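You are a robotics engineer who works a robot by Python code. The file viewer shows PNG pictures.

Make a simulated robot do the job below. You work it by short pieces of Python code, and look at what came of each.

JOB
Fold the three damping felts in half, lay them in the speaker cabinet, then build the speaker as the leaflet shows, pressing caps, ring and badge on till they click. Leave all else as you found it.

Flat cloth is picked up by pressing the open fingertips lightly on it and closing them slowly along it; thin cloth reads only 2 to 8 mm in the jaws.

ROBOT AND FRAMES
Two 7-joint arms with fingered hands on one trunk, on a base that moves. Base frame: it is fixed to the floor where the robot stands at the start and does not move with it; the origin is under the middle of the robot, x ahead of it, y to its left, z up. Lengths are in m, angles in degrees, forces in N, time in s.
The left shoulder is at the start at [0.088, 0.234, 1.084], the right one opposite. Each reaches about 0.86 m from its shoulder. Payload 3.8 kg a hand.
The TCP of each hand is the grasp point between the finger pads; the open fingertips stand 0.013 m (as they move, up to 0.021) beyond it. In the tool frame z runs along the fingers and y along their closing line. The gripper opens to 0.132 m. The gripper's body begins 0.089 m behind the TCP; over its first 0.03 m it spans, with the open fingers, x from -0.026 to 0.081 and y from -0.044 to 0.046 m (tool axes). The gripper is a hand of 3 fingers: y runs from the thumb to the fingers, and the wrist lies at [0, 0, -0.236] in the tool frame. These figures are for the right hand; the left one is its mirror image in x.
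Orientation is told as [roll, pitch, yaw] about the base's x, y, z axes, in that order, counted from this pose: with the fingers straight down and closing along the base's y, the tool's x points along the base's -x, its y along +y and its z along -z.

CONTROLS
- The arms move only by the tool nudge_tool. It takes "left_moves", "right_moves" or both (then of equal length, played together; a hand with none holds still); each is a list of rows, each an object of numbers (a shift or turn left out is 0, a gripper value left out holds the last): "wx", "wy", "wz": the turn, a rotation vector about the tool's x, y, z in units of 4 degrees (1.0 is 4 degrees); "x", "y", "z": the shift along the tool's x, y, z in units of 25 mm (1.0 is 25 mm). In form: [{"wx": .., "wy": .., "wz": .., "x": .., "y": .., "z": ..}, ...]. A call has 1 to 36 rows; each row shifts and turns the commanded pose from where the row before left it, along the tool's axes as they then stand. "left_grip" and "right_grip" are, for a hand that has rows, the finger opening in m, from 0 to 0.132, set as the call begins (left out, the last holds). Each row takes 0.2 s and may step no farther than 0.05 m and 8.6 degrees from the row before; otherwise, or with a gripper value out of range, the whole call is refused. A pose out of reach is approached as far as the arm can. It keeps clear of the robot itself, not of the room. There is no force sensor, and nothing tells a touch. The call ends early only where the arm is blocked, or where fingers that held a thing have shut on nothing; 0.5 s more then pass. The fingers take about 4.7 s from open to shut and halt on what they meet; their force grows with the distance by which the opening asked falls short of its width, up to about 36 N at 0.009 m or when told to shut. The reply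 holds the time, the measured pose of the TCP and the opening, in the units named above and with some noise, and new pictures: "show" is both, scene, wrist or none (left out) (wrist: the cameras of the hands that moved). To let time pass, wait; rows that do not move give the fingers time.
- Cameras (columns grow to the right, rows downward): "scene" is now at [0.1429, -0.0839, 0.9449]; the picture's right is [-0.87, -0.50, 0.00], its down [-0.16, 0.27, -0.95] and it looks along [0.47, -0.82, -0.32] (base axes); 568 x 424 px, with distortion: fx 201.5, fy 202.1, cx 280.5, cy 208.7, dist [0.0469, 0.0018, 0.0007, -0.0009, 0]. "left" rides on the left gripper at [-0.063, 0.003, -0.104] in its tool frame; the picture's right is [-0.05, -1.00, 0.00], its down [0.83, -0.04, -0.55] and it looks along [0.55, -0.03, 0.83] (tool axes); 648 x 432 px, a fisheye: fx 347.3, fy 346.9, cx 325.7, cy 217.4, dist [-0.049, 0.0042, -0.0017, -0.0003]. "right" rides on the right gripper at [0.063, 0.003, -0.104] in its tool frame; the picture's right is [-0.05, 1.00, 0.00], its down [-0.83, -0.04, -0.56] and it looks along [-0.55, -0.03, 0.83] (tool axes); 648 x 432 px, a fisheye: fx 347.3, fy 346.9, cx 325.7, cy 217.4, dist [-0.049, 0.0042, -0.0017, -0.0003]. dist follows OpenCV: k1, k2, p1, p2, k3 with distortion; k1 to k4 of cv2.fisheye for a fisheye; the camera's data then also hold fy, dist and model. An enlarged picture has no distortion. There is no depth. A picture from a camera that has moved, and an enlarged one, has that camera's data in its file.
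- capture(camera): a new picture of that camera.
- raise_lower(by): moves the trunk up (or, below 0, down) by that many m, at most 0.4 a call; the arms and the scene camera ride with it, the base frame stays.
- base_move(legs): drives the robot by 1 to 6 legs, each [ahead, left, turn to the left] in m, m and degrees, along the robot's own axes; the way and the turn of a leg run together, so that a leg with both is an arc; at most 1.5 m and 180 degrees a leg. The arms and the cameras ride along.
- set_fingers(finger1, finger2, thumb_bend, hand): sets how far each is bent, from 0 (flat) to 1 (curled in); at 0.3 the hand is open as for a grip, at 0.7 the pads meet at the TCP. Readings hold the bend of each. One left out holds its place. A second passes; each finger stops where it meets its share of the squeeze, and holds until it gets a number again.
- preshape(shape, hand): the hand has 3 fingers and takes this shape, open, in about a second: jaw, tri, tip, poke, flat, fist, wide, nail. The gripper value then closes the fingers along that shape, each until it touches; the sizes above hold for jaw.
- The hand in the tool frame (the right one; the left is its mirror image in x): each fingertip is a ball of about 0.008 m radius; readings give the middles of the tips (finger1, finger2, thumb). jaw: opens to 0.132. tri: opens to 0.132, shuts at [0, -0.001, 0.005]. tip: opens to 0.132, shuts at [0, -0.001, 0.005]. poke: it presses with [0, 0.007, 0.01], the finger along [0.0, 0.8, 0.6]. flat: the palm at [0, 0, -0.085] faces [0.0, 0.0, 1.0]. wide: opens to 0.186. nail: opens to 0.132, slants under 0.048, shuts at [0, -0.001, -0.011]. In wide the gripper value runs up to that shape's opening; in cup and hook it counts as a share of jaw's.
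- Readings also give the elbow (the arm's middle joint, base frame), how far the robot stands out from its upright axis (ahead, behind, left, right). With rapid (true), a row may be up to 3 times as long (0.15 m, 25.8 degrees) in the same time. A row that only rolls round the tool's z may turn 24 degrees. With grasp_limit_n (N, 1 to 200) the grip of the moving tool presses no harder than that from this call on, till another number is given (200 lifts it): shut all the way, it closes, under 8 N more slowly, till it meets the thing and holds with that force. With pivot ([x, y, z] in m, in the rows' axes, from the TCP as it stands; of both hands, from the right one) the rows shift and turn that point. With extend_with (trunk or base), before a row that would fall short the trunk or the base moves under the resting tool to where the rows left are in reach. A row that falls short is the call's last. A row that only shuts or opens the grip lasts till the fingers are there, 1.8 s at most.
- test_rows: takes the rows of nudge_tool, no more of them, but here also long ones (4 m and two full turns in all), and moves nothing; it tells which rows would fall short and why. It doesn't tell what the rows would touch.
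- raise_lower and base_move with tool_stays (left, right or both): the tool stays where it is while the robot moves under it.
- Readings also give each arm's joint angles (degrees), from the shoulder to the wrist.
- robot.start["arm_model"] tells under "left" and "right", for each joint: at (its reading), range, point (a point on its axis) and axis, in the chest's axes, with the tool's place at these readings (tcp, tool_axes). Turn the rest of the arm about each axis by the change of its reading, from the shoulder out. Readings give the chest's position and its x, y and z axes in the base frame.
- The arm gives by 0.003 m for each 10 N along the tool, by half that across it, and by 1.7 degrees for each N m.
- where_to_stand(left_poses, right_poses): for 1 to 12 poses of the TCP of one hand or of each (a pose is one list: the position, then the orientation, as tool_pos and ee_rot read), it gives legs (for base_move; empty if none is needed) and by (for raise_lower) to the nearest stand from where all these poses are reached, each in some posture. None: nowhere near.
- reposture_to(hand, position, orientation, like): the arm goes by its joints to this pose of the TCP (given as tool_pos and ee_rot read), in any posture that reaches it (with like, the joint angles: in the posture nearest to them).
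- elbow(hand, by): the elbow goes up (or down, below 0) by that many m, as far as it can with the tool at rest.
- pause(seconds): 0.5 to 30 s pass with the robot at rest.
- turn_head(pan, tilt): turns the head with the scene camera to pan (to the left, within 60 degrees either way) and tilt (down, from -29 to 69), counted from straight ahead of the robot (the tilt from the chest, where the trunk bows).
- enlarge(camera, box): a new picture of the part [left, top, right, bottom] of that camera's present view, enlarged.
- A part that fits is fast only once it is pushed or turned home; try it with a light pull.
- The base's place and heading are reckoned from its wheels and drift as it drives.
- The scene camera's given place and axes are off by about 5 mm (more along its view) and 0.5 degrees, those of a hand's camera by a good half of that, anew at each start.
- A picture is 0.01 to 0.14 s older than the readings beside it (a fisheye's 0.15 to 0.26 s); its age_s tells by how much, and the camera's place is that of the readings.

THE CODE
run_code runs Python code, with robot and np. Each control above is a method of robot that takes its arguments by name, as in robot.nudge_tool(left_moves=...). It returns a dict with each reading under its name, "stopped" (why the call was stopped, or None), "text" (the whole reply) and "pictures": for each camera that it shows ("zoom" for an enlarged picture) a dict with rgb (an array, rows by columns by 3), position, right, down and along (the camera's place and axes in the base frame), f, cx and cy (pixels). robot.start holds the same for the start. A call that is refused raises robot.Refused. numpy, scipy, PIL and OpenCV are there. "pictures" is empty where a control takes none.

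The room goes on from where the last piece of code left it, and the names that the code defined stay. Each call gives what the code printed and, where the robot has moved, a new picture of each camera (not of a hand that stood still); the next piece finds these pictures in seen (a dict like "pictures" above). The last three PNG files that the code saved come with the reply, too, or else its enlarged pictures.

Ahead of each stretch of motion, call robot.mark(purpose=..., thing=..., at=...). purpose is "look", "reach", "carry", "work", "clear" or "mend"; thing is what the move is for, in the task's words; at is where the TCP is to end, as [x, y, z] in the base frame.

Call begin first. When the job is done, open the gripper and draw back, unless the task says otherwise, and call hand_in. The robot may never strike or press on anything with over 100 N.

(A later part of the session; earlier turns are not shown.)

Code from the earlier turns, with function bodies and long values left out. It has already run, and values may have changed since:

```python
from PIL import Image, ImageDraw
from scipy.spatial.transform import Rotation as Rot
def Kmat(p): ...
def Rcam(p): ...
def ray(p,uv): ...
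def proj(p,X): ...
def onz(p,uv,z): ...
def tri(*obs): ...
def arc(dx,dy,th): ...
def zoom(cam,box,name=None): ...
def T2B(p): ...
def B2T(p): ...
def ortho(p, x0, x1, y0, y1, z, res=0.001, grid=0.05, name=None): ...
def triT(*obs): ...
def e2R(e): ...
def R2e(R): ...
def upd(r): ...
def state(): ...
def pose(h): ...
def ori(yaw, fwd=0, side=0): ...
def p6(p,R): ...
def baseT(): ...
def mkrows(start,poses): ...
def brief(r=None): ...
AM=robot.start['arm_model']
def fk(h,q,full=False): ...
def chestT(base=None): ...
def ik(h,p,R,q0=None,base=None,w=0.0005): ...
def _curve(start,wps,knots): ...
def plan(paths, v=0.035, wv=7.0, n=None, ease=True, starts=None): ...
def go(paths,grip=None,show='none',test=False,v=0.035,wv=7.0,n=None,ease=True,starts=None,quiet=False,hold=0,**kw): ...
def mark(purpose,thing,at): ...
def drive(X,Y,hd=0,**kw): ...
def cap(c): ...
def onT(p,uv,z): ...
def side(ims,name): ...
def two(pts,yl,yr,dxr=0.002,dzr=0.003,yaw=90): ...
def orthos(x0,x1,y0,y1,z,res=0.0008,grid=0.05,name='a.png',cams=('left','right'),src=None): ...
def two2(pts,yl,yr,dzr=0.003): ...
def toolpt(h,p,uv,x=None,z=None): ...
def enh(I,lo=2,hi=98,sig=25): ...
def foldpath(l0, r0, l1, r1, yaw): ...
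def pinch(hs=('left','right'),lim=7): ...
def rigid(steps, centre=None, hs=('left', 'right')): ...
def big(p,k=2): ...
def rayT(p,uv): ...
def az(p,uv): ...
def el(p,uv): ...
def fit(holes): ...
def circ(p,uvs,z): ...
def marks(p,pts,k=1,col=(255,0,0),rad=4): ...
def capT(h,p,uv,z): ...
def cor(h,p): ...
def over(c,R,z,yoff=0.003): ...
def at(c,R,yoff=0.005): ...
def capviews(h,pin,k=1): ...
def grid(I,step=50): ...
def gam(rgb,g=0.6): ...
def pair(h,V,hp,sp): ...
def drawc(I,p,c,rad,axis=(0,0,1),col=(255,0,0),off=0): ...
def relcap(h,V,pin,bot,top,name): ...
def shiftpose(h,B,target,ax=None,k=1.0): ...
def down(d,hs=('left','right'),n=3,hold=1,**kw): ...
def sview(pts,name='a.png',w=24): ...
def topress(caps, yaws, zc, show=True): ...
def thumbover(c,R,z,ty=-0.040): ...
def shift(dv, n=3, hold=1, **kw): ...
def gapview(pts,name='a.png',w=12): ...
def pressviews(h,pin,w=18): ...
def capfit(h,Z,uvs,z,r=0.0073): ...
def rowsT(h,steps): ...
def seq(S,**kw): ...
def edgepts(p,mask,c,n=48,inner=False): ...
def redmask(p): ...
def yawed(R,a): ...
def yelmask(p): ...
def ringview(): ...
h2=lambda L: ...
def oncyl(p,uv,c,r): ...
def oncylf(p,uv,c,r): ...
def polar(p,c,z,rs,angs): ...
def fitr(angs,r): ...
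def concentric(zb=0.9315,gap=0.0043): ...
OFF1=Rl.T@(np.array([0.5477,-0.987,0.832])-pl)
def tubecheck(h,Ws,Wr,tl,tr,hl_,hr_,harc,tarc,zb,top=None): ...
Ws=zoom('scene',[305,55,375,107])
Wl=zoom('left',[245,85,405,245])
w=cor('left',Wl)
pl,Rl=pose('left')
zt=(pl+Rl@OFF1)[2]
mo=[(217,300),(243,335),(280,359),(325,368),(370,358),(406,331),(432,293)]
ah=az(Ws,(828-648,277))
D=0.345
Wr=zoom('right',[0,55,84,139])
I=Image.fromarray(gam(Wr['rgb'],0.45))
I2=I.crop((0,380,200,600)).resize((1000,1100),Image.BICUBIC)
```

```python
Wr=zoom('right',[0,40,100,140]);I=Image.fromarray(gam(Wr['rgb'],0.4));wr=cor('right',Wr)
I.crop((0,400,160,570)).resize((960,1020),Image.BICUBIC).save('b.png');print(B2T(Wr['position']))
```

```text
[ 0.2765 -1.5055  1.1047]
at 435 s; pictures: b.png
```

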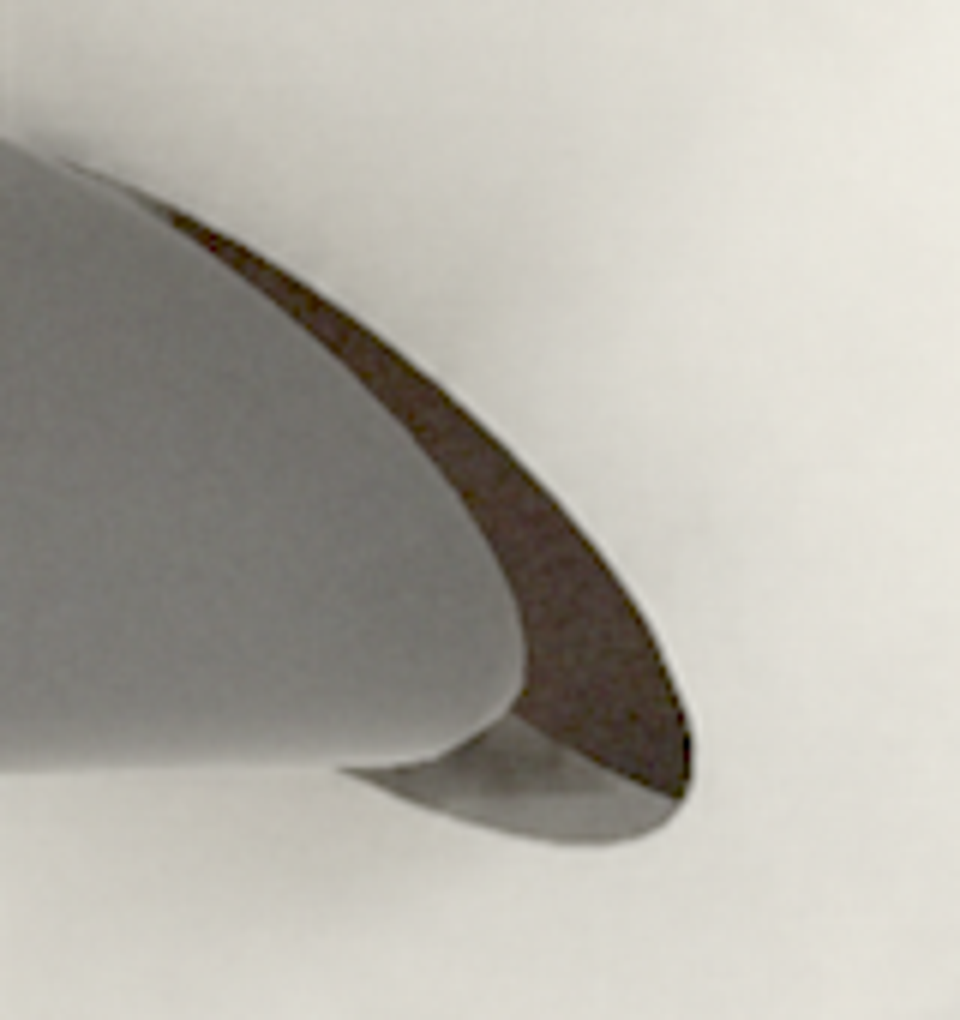

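```python
f=lambda x,y:(x/6,400+y/6)
D=np.linalg.norm(np.array([0.399,-1.256])-B2T(Wr['position'])[:2])
for uv in ((10,772),(200,770),(400,766),(500,835),(560,845),(600,847),(640,835)): print(uv,round(az(wr,f(*uv))*D*1000,2))
print(circ(wr,[f(*p) for p in ((70,163),(250,252),(420,373),(560,510),(660,650),(692,750),(670,818),(590,847),(480,828),(345,770))],0.934))
```

```text
(10, 772) 329.16
(200, 770) 329.25
(400, 766) 329.25
(500, 835) 333.39
(560, 845) 334.12
(600, 847) 334.34
(640, 835) 333.71
(array([ 0.3949, -1.2564]), np.float64(0.0368), 0.0001)
at 435 s; pictures: none, as the robot has not moved
```

```python
B=np.array([0.4021,-1.2565,zt-0.05]);ax=np.array([-0.021,0.009,1]);ax/=np.linalg.norm(ax)
TP=shiftpose('left',B,B+[-0.0037,0.0005,-0.0015],ax)
go({'left':[TP]},n=2,hold=2)
def portviews():
    Ws=zoom('scene',[318,76,350,100]);Wr=zoom('right',[0,40,100,140]);Wl=zoom('left',[245,85,405,245])
    side([gam(Wl['rgb'],0.45),gam(Ws['rgb'],0.5)],'a.png')
    Image.fromarray(gam(Wr['rgb'],0.4)).crop((0,400,160,570)).resize((960,1020),Image.BICUBIC).save('b.png');return Ws,Wr,Wl
Ws,Wr,Wl=portviews()
```

```text
t 436.0 stopped None base [-0.1457 -1.167 ] -0.09999999999999787
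  left [ 0.3972 -1.257   0.9847] [ 0.1 -3.5 -5.1] w 0.0423 tips [[-0.0122, 0.0299, 0.005], [0.0117, 0.0291, 0.0042], [0.0002, -0.0293, 0.0034]] q [113.6, 17.1, -71.2, 58.0, -89.6, 93.2, -30.2]
  right [ 0.2193 -1.4797  1.0003] [ -0.2   0.3 159.9] w 0.054 tips [[0.0121, 0.0346, 0.0051], [-0.0127, 0.0349, 0.0053], [-0.0001, -0.0365, 0.0046]] q [87.5, 98.6, -57.6, 128.4, -73.6, 89.1, -17.0]
at 436 s; pictures: scene, a.png, b.png
```

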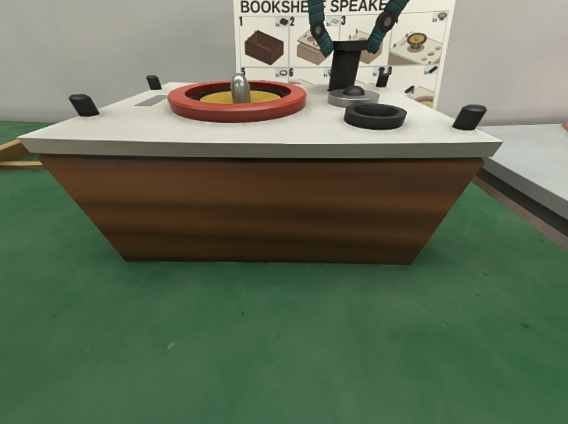

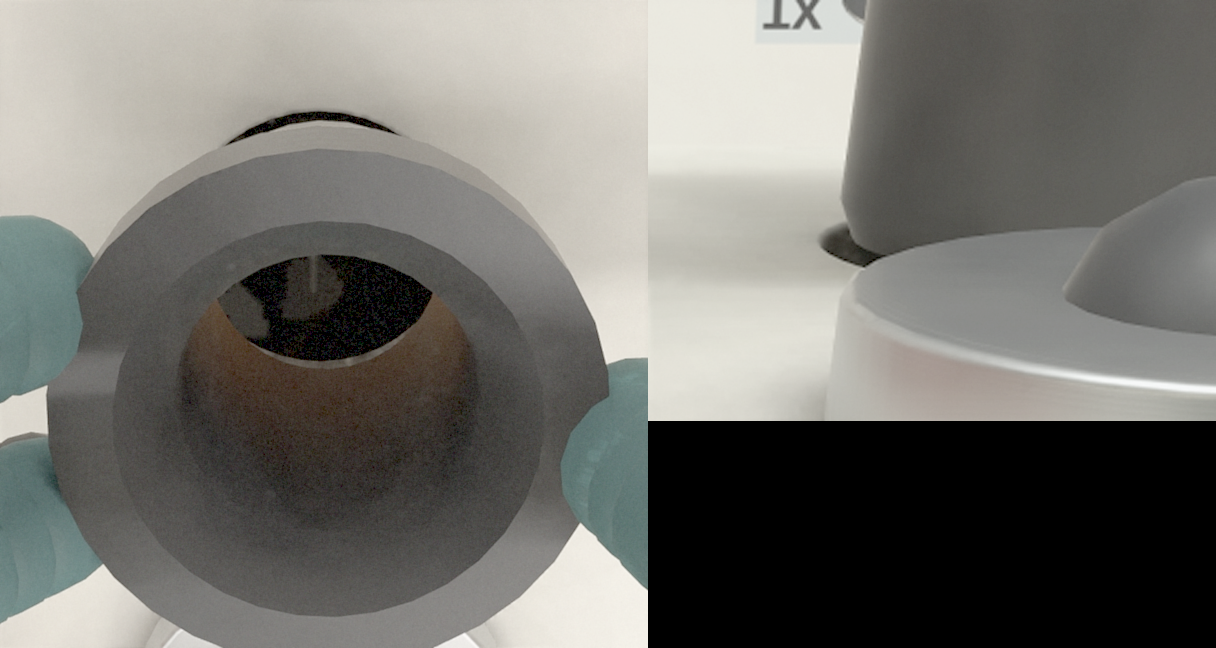

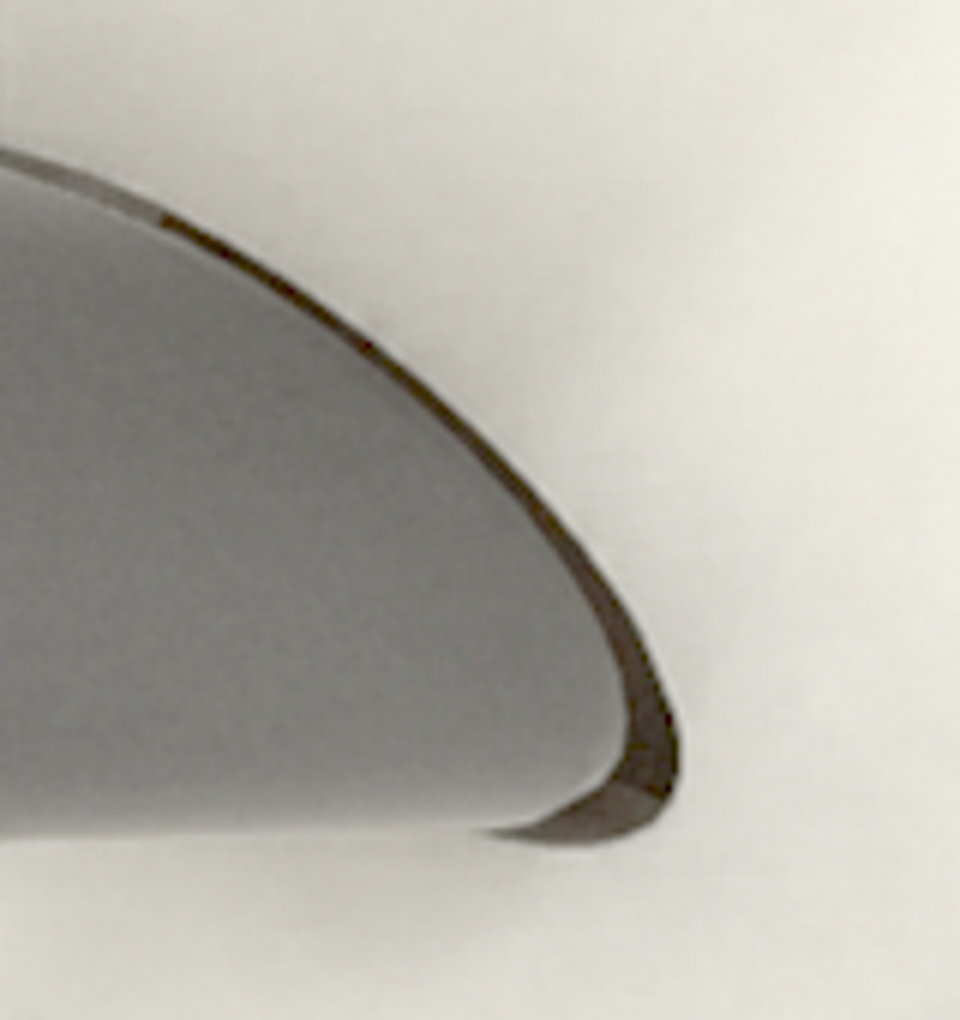

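```python
mark('carry','ports',[0.397,-1.257,0.948])
seq({'left':[([0,0,-0.009],4),([0,0,0],1)]})
Ws,Wr,Wl=portviews()
```

```text
stopped None
  left [ 0.3971 -1.2562  0.976 ] short [-0.0001  0.0008  0.0003] [ 0.1 -3.5 -5.1] w 0.0423 [[-0.0122, 0.0299, 0.005], [0.0117, 0.0291, 0.0042], [0.0002, -0.0293, 0.0034]]
at 437 s; pictures: scene, left, a.png, b.png
```

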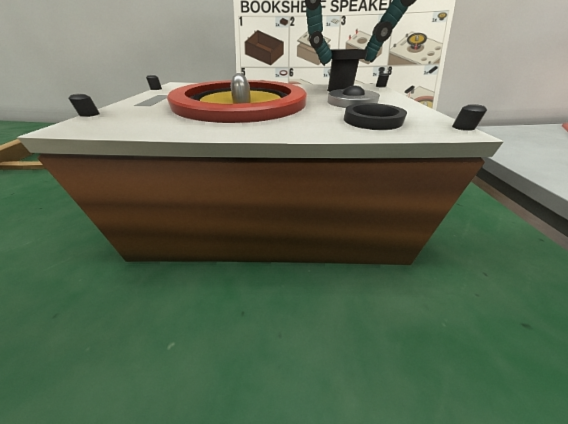

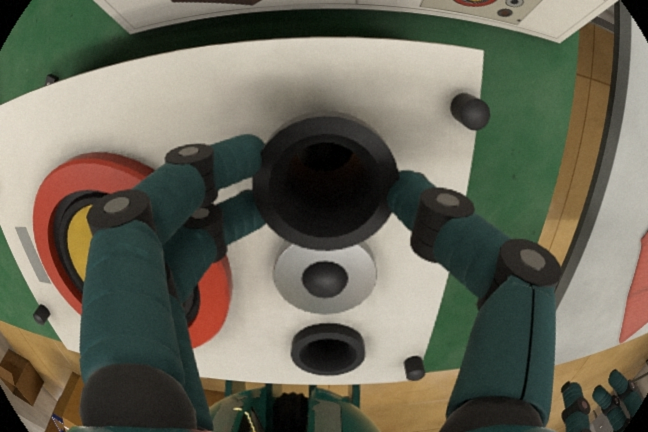

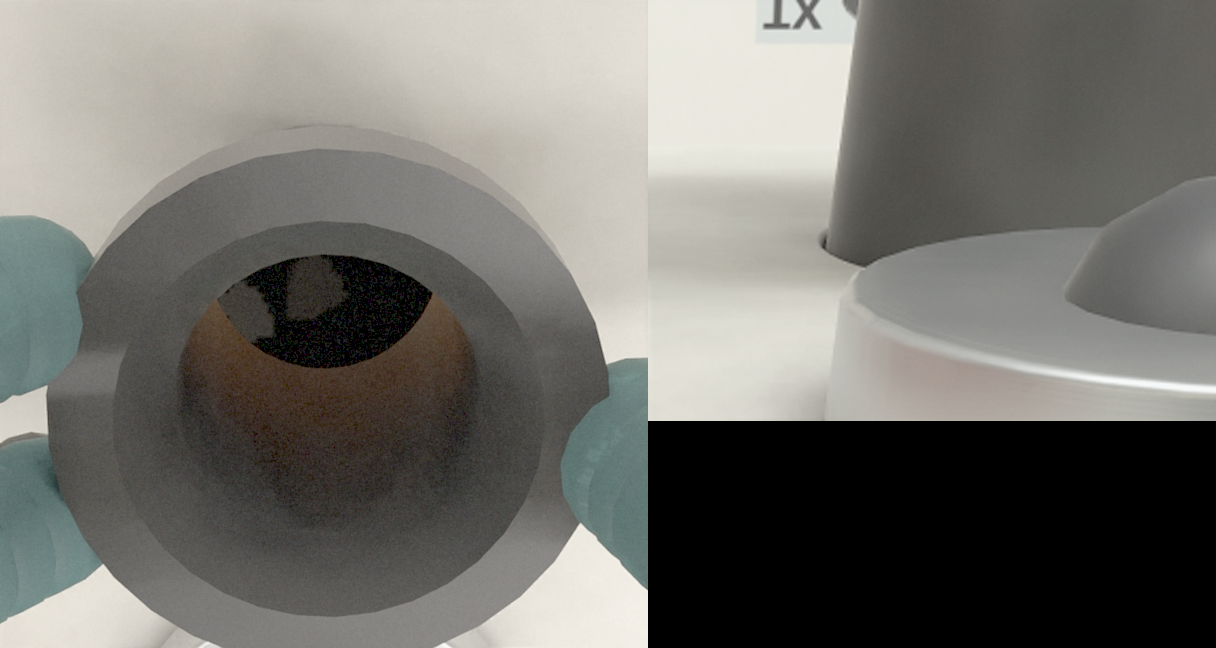

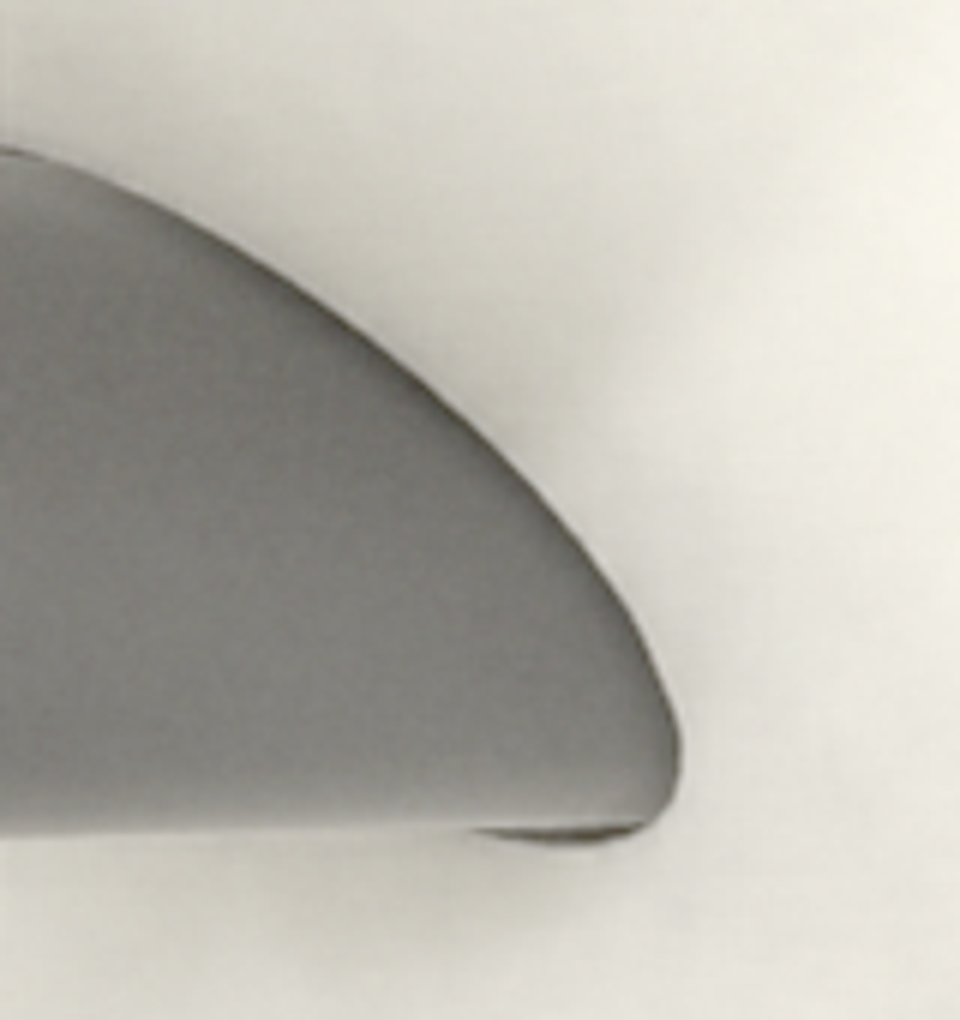

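```python
r=seq({'left':[([0,-0.0003,-0.010],3),([0,0,-0.015],4),([0,0,-0.004],2),([0,0,0],1)]})
if pose('left')[0][2]<0.9495:
    mark('clear','ports',[0.397,-1.257,0.99])
    seq({'left':[([0,0,0],2)]},left_grip=0.054,grasp_limit_n=200)
Ws=zoom('scene',[310,62,420,144],'a.png')
```

```text
stopped None
  left [ 0.3975 -1.2564  0.9469] short [ 0.0004  0.0001 -0.0001] [ 0.1 -3.5 -5.2] w 0.0423 [[-0.0122, 0.0299, 0.005], [0.0117, 0.0291, 0.0042], [0.0002, -0.0293, 0.0034]]
stopped None
  left [ 0.3976 -1.2565  0.947 ] short [ 0.0001 -0.0001  0.0001] [ 0.1 -3.5 -5.2] w 0.0528 [[-0.0121, 0.0354, 0.0054], [0.0119, 0.0342, 0.0063], [0.0, -0.0345, 0.0038]]
at 440 s; pictures: scene, left, a.png
```

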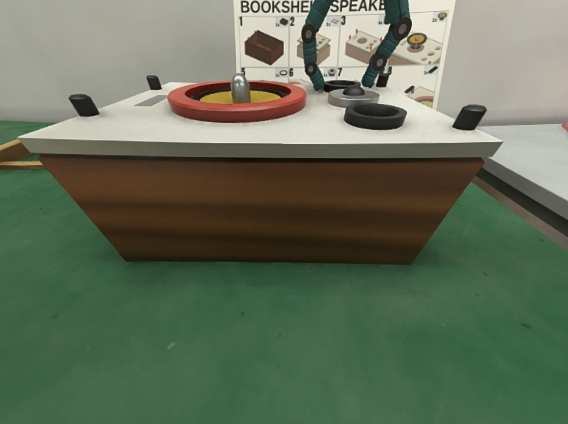

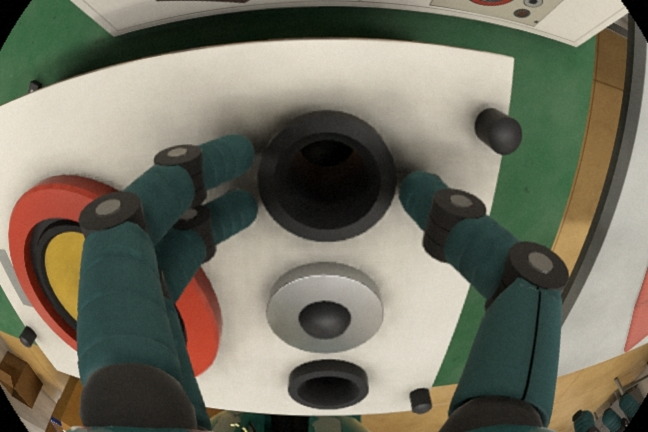

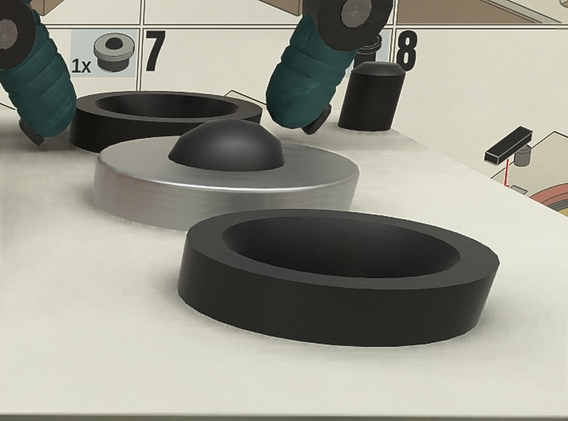

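```python
BD=np.array([0.442,-0.9402,0])
def leaned(yaw,a): return ori(yaw)@Rot.from_euler('y',a,degrees=True).as_matrix()
RB=leaned(57,8);print(RB[:,2],RB[:,1],RB[:,0])
if RB[1,2]>0: RB=leaned(57,-8)
print('z',RB[:,2])
pl,Rl=pose('left')
hov=np.r_[BD[:2],0.793]-RB[:,2]*0.055
P={'left':[(pl+[0,0,0.045],Rl),([0.42,-1.10,1.005],ori(20)),([0.45,-0.93,0.985],leaned(55,5 if RB[2,0]*leaned(57,8)[2,0]>0 else -5)),(hov+[0.002,0.004,0.06],RB),(hov,RB)]}
go(P,test=True)
RPL=yawed(RB,-147)
P2={'left':P['left']+[(np.r_[BD[:2],0.793],RB),(hov+[0.002,0.004,0.06],RB),([0.44,-0.92,0.98],yawed(RB,-10)),([0.35,-1.0,0.985],yawed(RB,-135)),([0.333,-1.013,0.945],RPL)]}
go(P2,test=True,v=0.045,wv=8)
print(ik('left',[0.333,-1.013,0.945],RPL),AM['left']['range'])
```

```text
[-0.0758 -0.1167 -0.9903] [-0.8387  0.5446  0.    ] [-0.5393 -0.8305  0.1392]
z [-0.0758 -0.1167 -0.9903]
17 rows: every row is in reach
left fingertips at the last pose, as now bent (base frame): [[0.491, -1.424, 0.841], [0.473, -1.44, 0.843], [0.525, -1.486, 0.844]]
43 rows: every row is in reach
left fingertips at the last pose, as now bent (base frame): [[0.462, -1.47, 0.978], [0.452, -1.448, 0.98], [0.393, -1.486, 0.981]]
(array([ 101.,   56.,  -73.,  103.,  -88.,   96., -111.]), 0.0) [[-66.0, 170.0], [-23.0, 147.0], [-147.0, 147.0], [2.0, 144.0], [-164.0, 164.0], [-115.0, 115.0], [-172.0, 172.0]]
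at 440 s; pictures: scene
```

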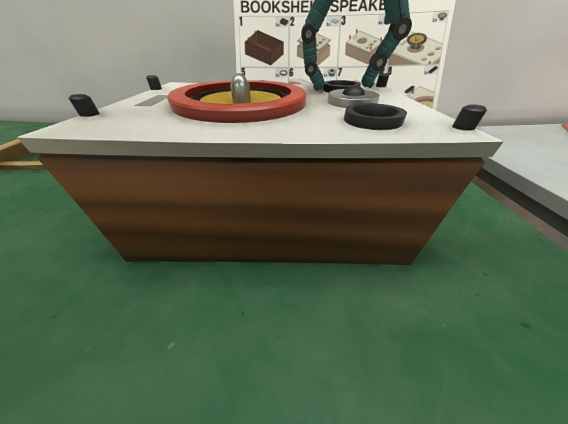

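```python
P['left'][1]=([0.405,-1.08,1.005],ori(20))
mark('reach','badge',[0.442,-0.94,0.793])
go({'left':P['left'][:1]},n=3,quiet=True)
go({'left':P['left'][1:]},grip=0.068,hold=2)
Bl=zoom('left',[245,65,405,225]);Image.fromarray(gam(Bl['rgb'],0.6)).save('a.png')
```

```text
t 445.2 stopped None base [-0.1457 -1.167 ] -0.09999999999999787
  left [ 0.4474 -0.9335  0.8473] [-0.1  7.8 57.1] w 0.0675 tips [[-0.0117, 0.0419, 0.0049], [0.0114, 0.042, 0.0055], [0.0005, -0.0424, 0.0042]] q [88.0, 52.0, -69.5, 65.2, -85.8, 83.7, -1.9]
  right [ 0.2193 -1.4798  1.0002] [ -0.2   0.3 159.9] w 0.054 tips [[0.0121, 0.0346, 0.0051], [-0.0127, 0.0349, 0.0053], [-0.0001, -0.0365, 0.0046]] q [87.5, 98.6, -57.6, 128.4, -73.6, 89.1, -17.0]
at 445 s; pictures: scene, left, a.png
```

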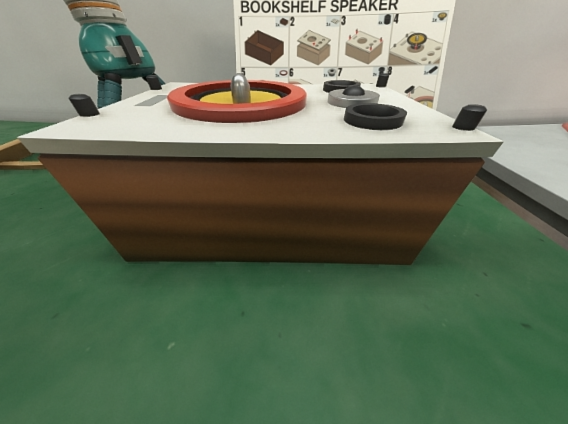

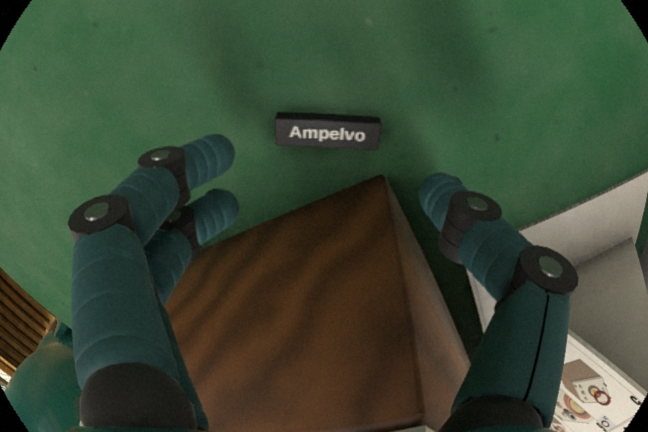

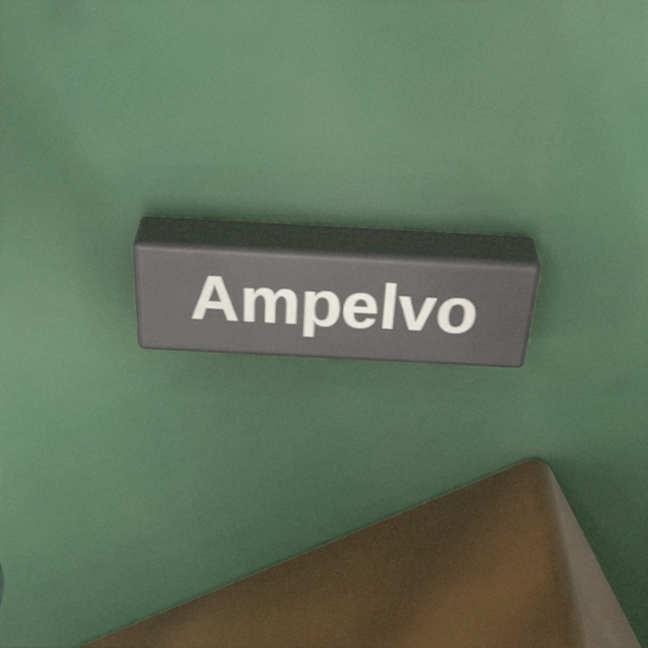

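```python
w=cor('left',Bl);bc=[(139,348),(134,243),(541,262),(524,368)]
for z in (0.785,0.788,0.791):
    Q=np.array([onT(w,uv,z) for uv in bc]);d=(Q[2]+Q[3]-Q[0]-Q[1])/2;print(z,Q.mean(0),np.linalg.norm(d),np.linalg.norm((Q[1]+Q[2]-Q[0]-Q[3])/2),np.degrees(np.arctan2(d[1],d[0])))
    n=np.array([0.545,0.839,0]);top=(Q[1]+Q[2])/2
    for zb in (0.777,0.779,0.781):
        b=(onT(w,(143,217),zb)+onT(w,(533,237),zb))/2;print('   bottom at',zb,'offset',round((b-top)@n,4))
print('corner',onT(w,(540,459),0.779))
```

```text
0.785 [ 0.443  -0.9409  0.785 ] 0.0541519110516711 0.015827679420779197 -32.84421712826548
   bottom at 0.777 offset -0.0001
   bottom at 0.779 offset 0.0008
   bottom at 0.781 offset 0.0017
0.788 [ 0.4438 -0.9396  0.788 ] 0.053125606404188105 0.015527708087672929 -32.84421712826539
   bottom at 0.777 offset -0.0015
   bottom at 0.779 offset -0.0006
   bottom at 0.781 offset 0.0003
0.791 [ 0.4445 -0.9382  0.791 ] 0.05209930175670503 0.015227736754566833 -32.84421712826542
   bottom at 0.777 offset -0.0029
   bottom at 0.779 offset -0.002
   bottom at 0.781 offset -0.0011
corner [ 0.4562 -0.982   0.779 ]
at 445 s; pictures: none, as the robot has not moved
```

```python
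Hs=zoom('scene',[60,0,200,105]);I=Image.fromarray(gam(Hs['rgb'],0.7)).resize((1136,842),Image.BICUBIC)
pl,Rl=pose('left');dr=ImageDraw.Draw(I)
for hh in (0.089,0.104,0.12,0.135,0.15,0.18):
    c=pl-Rl[:,2]*hh;uv=proj(Hs,T2B(c))[0]*2;dr.ellipse([uv[0]-3,uv[1]-3,uv[0]+3,uv[1]+3],fill=(255,0,0))
    for s_ in (0.02,0.03,0.04,0.05):
        uv=proj(Hs,T2B(c+s_*np.array([0.48,-0.877,0])))[0]*2;dr.ellipse([uv[0]-2,uv[1]-2,uv[0]+2,uv[1]+2],fill=(255,255,0))
I.save('a.png')
```

```text
at 445 s; pictures: a.png
```

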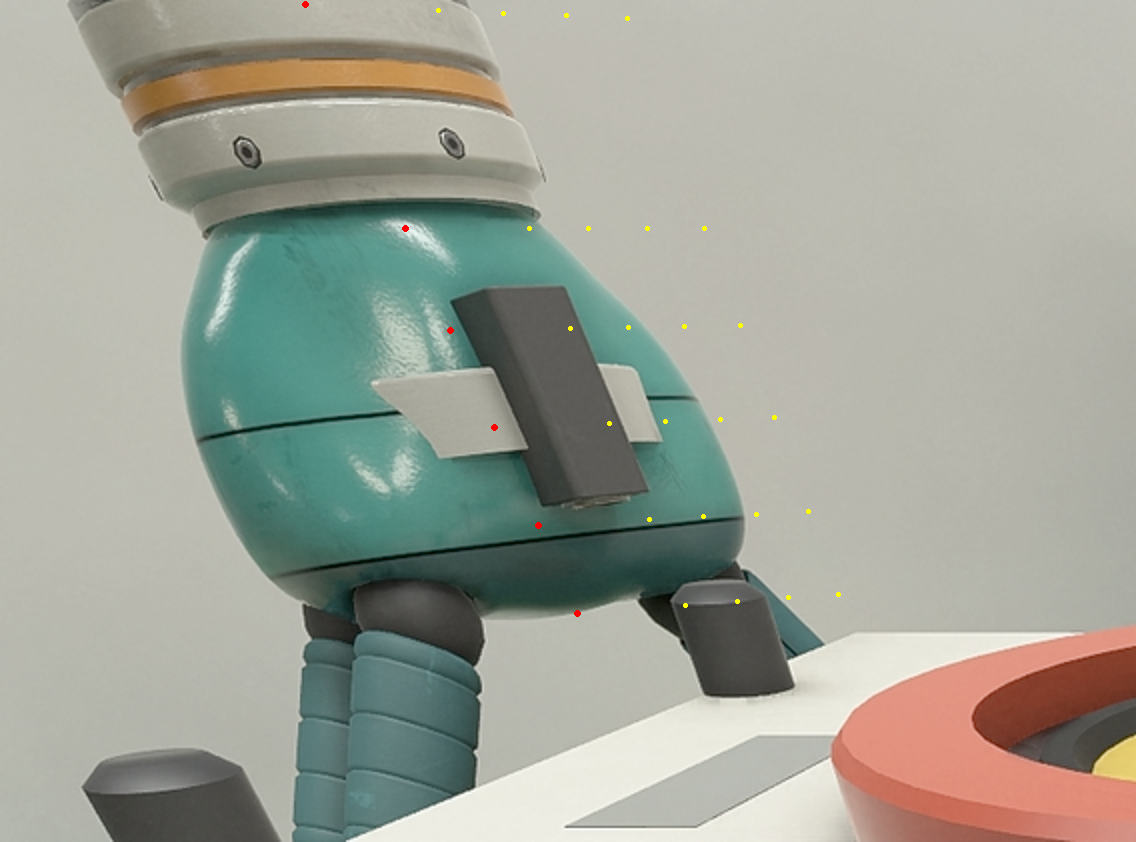

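```python
RB2=leaned(57.1,4.5)@Rot.from_euler('x',-1.0,degrees=True).as_matrix()
c=np.array([0.4435,-0.940,0])+0.002*np.array([0.545,0.839,0])+0.004*np.array([-0.839,0.545,0])
go({'left':[(c+[0.001,0.003,0.815],leaned(57.1,6)),(c+[0,0,0.7928],RB2)]},n=6,hold=1,quiet=True)
print(pose('left')[0],c,R2e(pose('left')[1]).round(1))
Bl=zoom('left',[225,90,425,290]);Image.fromarray(gam(Bl['rgb'],0.6)).save('a.png')
```

```text
[ 0.4407 -0.9368  0.7938] [ 0.4412 -0.9361  0.    ] [ 0.8  4.8 57.2]
at 447 s; pictures: scene, left, a.png
```

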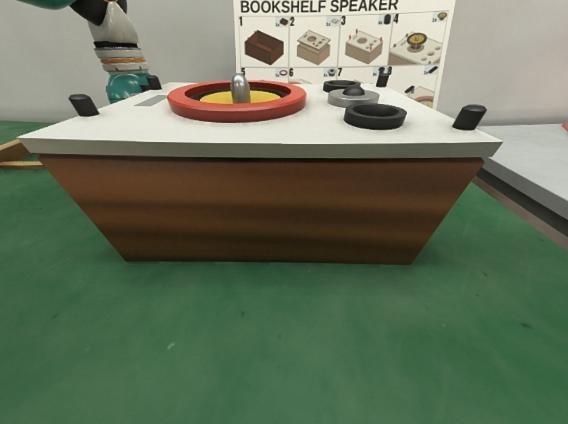

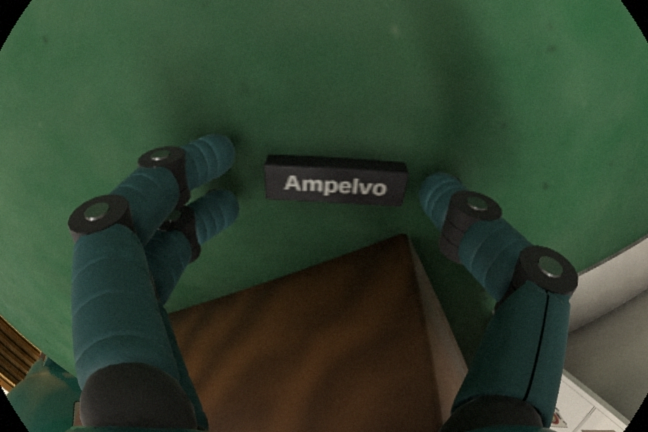

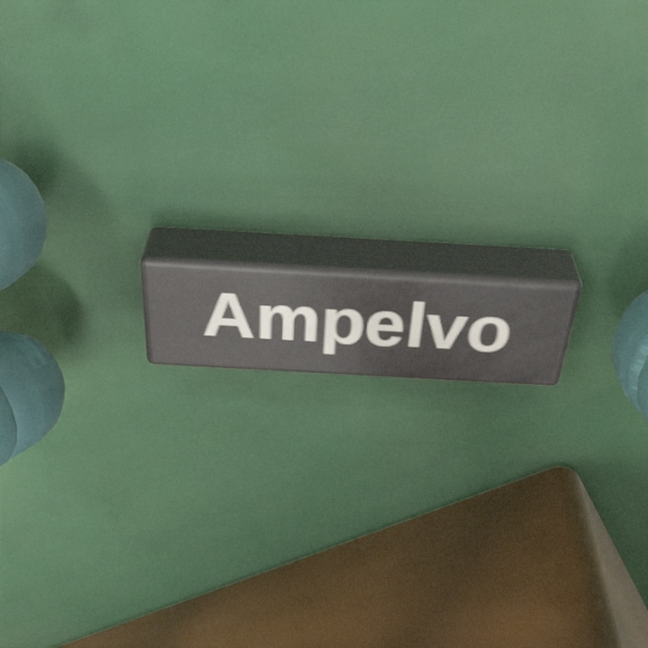

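```python
pinch(('left',),lim=7)
B0=zoom('left',[225,90,425,290]);pl,Rl=pose('left');RBG=Rl.copy();pBG=pl.copy()
mark('carry','badge',[0.333,-1.013,0.946])
shift({'left':[0.001,0.003,0.02]},n=4,hold=2)
B1=zoom('left',[225,90,425,290]);side([gam(B0['rgb'],0.6),gam(B1['rgb'],0.6)],'a.png')
```

```text
t 448.6 stopped None base [-0.1457 -1.167 ] -0.09999999999999787
  left [ 0.4408 -0.9366  0.7941] [ 0.8  4.8 57.2] w 0.0462 tips [[-0.012, 0.0277, 0.0038], [0.0124, 0.0345, 0.0062], [-0.0001, -0.0311, 0.0036]] q [84.7, 49.3, -72.2, 65.5, -90.4, 78.9, 0.4]
  right [ 0.2192 -1.4798  1.0001] [ -0.2   0.2 159.9] w 0.054 tips [[0.0121, 0.0346, 0.0051], [-0.0127, 0.0349, 0.0053], [-0.0001, -0.0365, 0.0046]] q [87.4, 98.6, -57.6, 128.4, -73.6, 89.1, -17.0]
stopped None
  left [ 0.4416 -0.9339  0.813 ] moved [0.0008 0.0027 0.0189] [ 0.8  4.8 57.2] w 0.0393 [[-0.0129, 0.0224, 0.004], [0.0122, 0.0305, 0.0059], [0.0006, -0.0283, 0.003]]
at 450 s; pictures: scene, left, a.png
```

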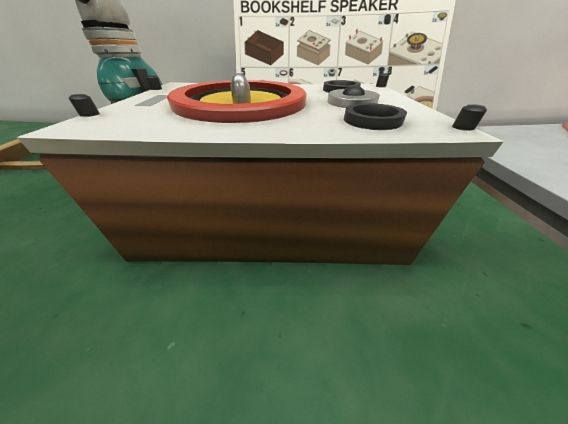

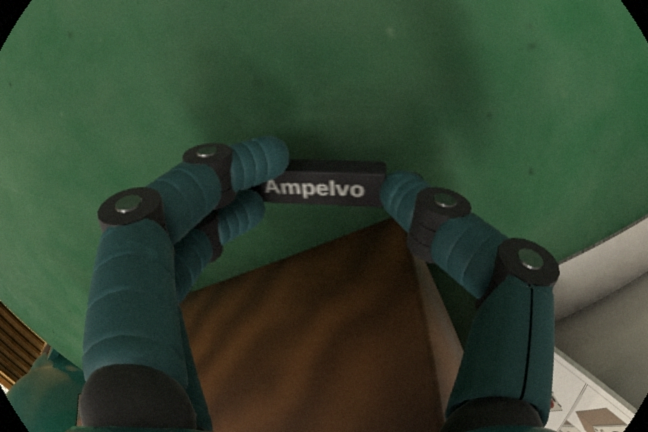

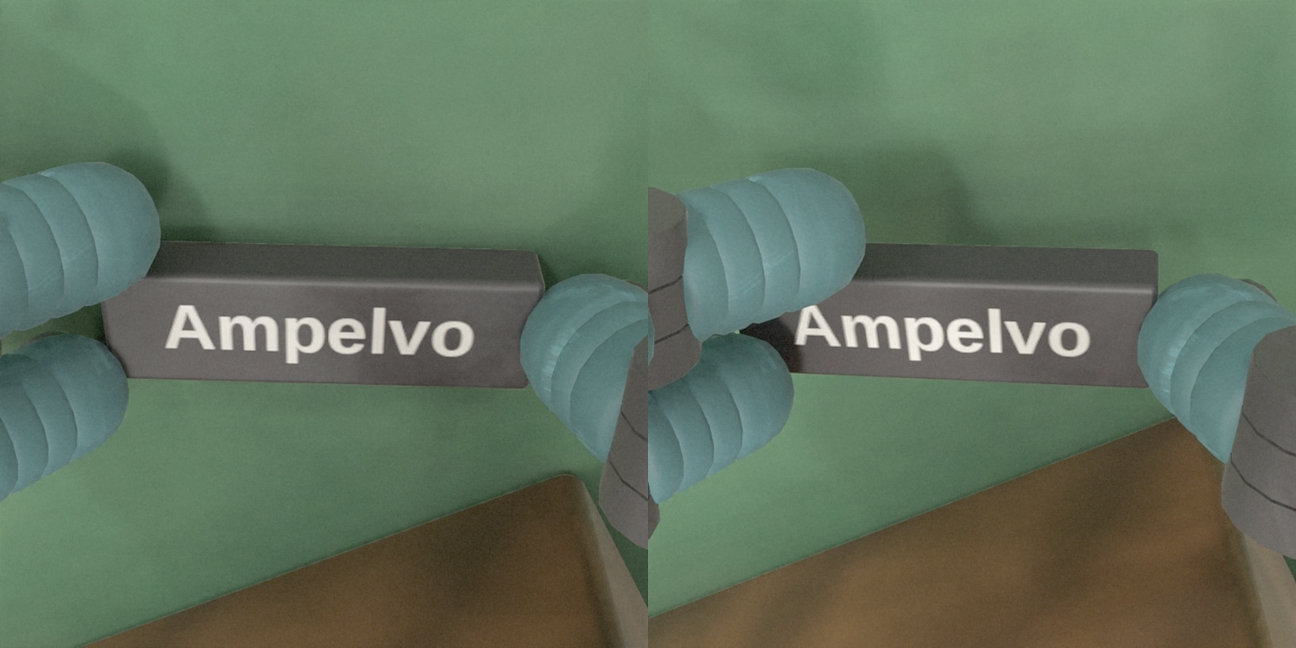

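```python
mark('mend','badge',[0.42,-0.89,0.795])
pl,Rl=pose('left')
go({'left':[(pl+[-0.003,0.006,-0.009],Rl),(np.array([0.424,-0.893,0.8025]),Rl),(np.array([0.422,-0.89,0.7975]),Rl)]},n=6,hold=1)
B1=zoom('left',[225,90,425,290]);Image.fromarray(gam(B1['rgb'],0.6)).save('a.png')
```

```text
t 451.4 stopped None base [-0.1457 -1.167 ] -0.09999999999999787
  left [ 0.4224 -0.8905  0.7995] [ 0.8  4.6 57.2] w 0.0393 tips [[-0.0129, 0.0224, 0.004], [0.0122, 0.0305, 0.0059], [0.0006, -0.0283, 0.003]] q [82.1, 57.0, -71.3, 72.0, -89.7, 78.5, -1.1]
  right [ 0.2191 -1.48    1.0002] [ -0.2   0.3 159.9] w 0.054 tips [[0.0121, 0.0346, 0.0051], [-0.0127, 0.0349, 0.0053], [-0.0001, -0.0365, 0.0046]] q [87.4, 98.6, -57.6, 128.4, -73.6, 89.1, -17.0]
at 451 s; pictures: scene, left, a.png
```

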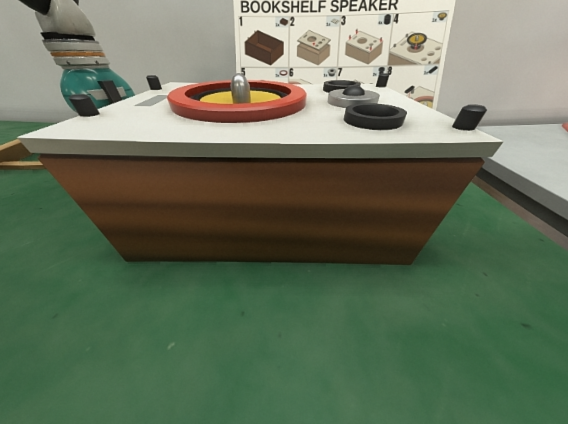

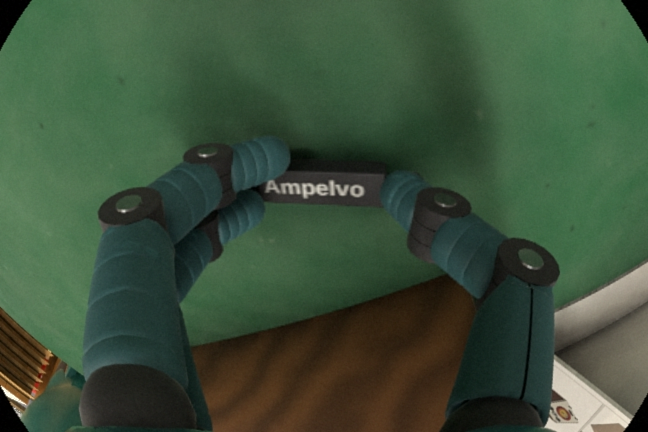

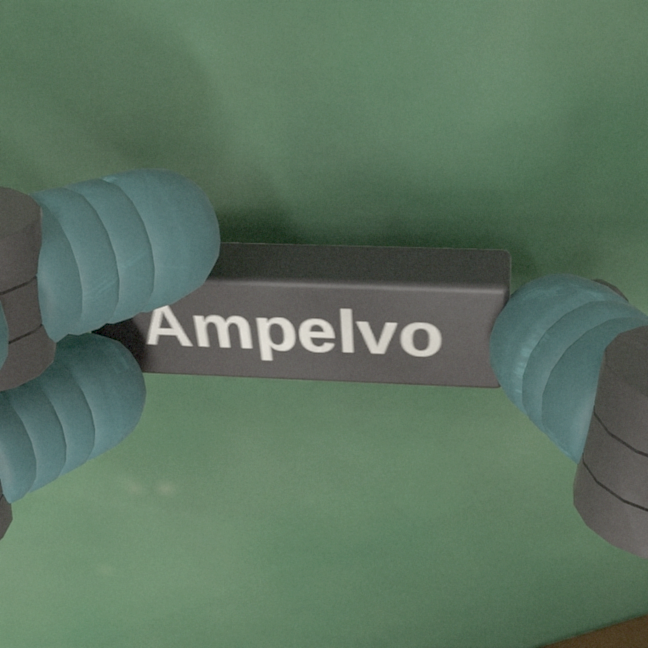

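```python
seq({'left':[([0,0,0],2),([0,0,0.002],1)]},left_grip=0.066,grasp_limit_n=200)
B1=zoom('left',[225,90,425,290])
pl,Rl=pose('left')
go({'left':[(pl+[0,0,0.022],Rl)]},n=2,quiet=True)
mark('reach','badge',[0.42,-0.889,0.7935])
go({'left':[([0.42,-0.888,0.828],ori(100)),([0.42,-0.889,0.822],ori(147))]},grip=0.034,hold=2,wv=12 if False else 8)
B2=zoom('left',[245,65,405,225]);side([gam(B1['rgb'],0.6),gam(B2['rgb'],0.6)],'a.png')
```

```text
stopped None
  left [ 0.4222 -0.8897  0.8   ] short [-0.0003  0.0008 -0.0015] [ 1.   4.4 57.2] w 0.0654 [[-0.0121, 0.0404, 0.0048], [0.0117, 0.0418, 0.0047], [-0.0003, -0.0422, 0.0039]]
t 457.1 stopped None base [-0.1457 -1.167 ] -0.09999999999999787
  left [ 0.4205 -0.8884  0.8222] [ -0.1   0.1 146.7] w 0.0339 tips [[-0.0125, 0.0248, 0.0055], [0.0123, 0.0248, 0.0051], [-0.0003, -0.0261, 0.0051]] q [83.5, 59.9, -71.3, 79.3, -93.9, 79.4, 94.4]
  right [ 0.2193 -1.4798  1.0001] [ -0.2   0.2 159.9] w 0.054 tips [[0.0121, 0.0346, 0.0051], [-0.0127, 0.0349, 0.0053], [-0.0001, -0.0365, 0.0046]] q [87.4, 98.6, -57.6, 128.4, -73.6, 89.1, -17.0]
at 457 s; pictures: scene, left, a.png
```

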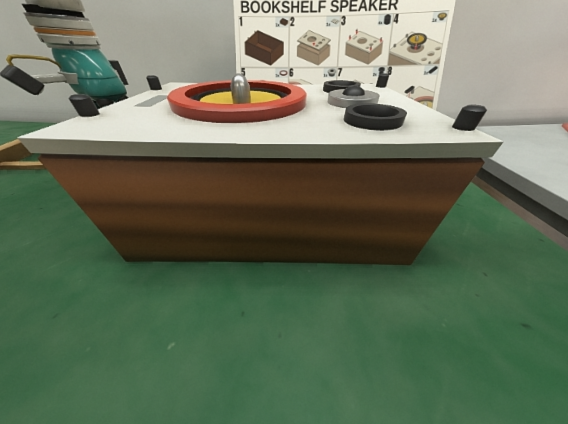

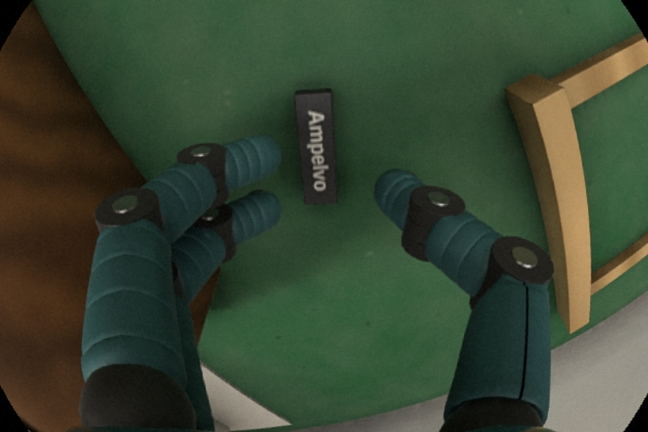

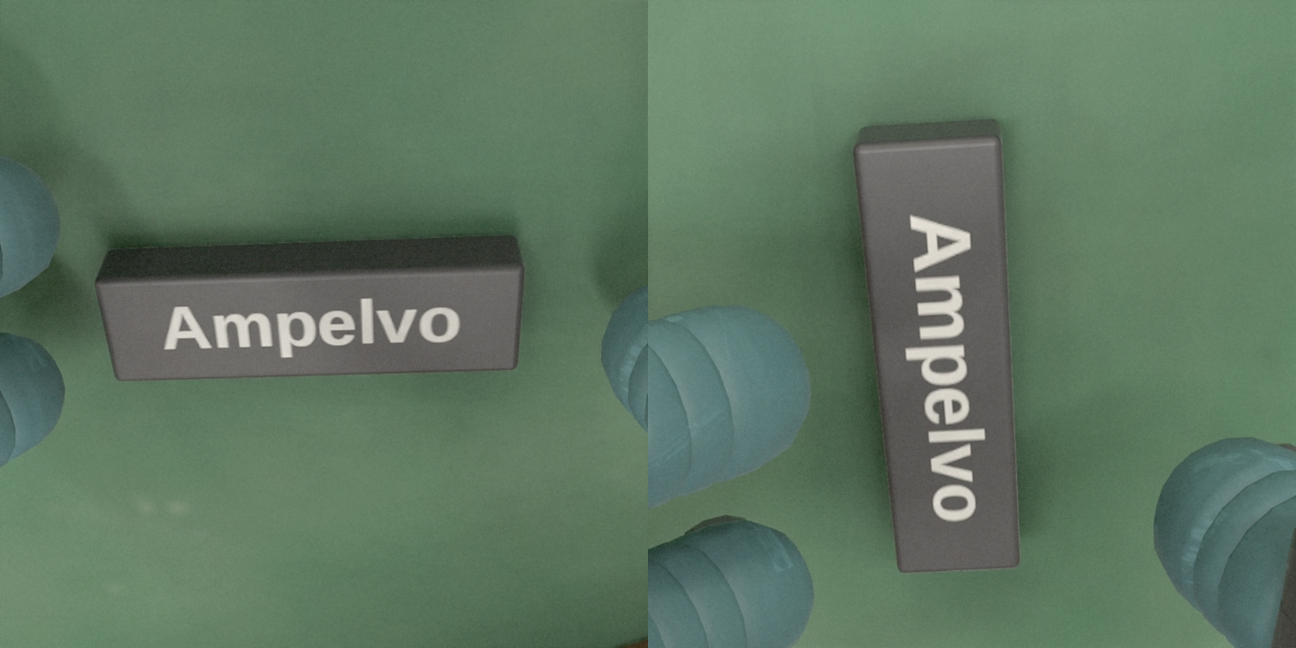

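```python
w=cor('left',B2);bc=[(854-648,145),(1001-648,137),(1020-648,567),(898-648,573)]
for z in (0.785,0.789,0.787):
    Q=np.array([onT(w,uv,z) for uv in bc]);d=(Q[0]+Q[1]-Q[2]-Q[3])/2;ang=np.degrees(np.arctan2(d[1],d[0]));print(z,Q.mean(0),np.linalg.norm(d),np.linalg.norm((Q[1]+Q[2]-Q[0]-Q[3])/2),ang)
RB3=ori(ang)@Rot.from_euler('x',-1.5,degrees=True).as_matrix();c=Q.mean(0)
go({'left':[over(c,RB3,0.7932,0.0)]},n=4,hold=1,quiet=True)
pinch(('left',),lim=6)
B0=zoom('left',[235,90,415,270]);pBG,RBG=pose('left')
mark('carry','badge',[0.333,-1.013,0.946])
shift({'left':[0,0,0.02]},n=3,hold=2)
B1=zoom('left',[235,90,415,270]);side([gam(B0['rgb'],0.6),gam(B1['rgb'],0.6)],'a.png')
```

```text
0.785 [ 0.4173 -0.891   0.785 ] 0.054167036605939654 0.01593426316110621 152.84561474605437
0.789 [ 0.4159 -0.8901  0.789 ] 0.05264264481705666 0.015485834348184584 152.84561474605465
0.787 [ 0.4166 -0.8905  0.787 ] 0.05340484071149815 0.015710048754645482 152.84561474605442
t 459.9 stopped None base [-0.1457 -1.167 ] -0.09999999999999787
  left [ 0.4162 -0.8899  0.7936] [  1.5  -0.1 153. ] w 0.0096 tips [[-0.0129, 0.0137, 0.0052], [0.0123, 0.011, 0.0072], [-0.0004, -0.0171, 0.0057]] q [80.8, 58.5, -71.4, 77.4, -93.9, 76.9, 99.2]
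  right [ 0.2191 -1.4797  1.    ] [ -0.2   0.2 159.9] w 0.054 tips [[0.0121, 0.0346, 0.0051], [-0.0127, 0.0349, 0.0053], [-0.0001, -0.0365, 0.0046]] q [87.4, 98.6, -57.6, 128.4, -73.6, 89.1, -17.0]
stopped None
  left [ 0.4157 -0.8906  0.8128] moved [-0.0005 -0.0007  0.0192] [  1.7  -0.1 152.9] w 0.0099 [[-0.0129, 0.0137, 0.0052], [0.0118, 0.0108, 0.0057], [-0.0004, -0.0171, 0.0057]]
at 461 s; pictures: scene, left, a.png
```

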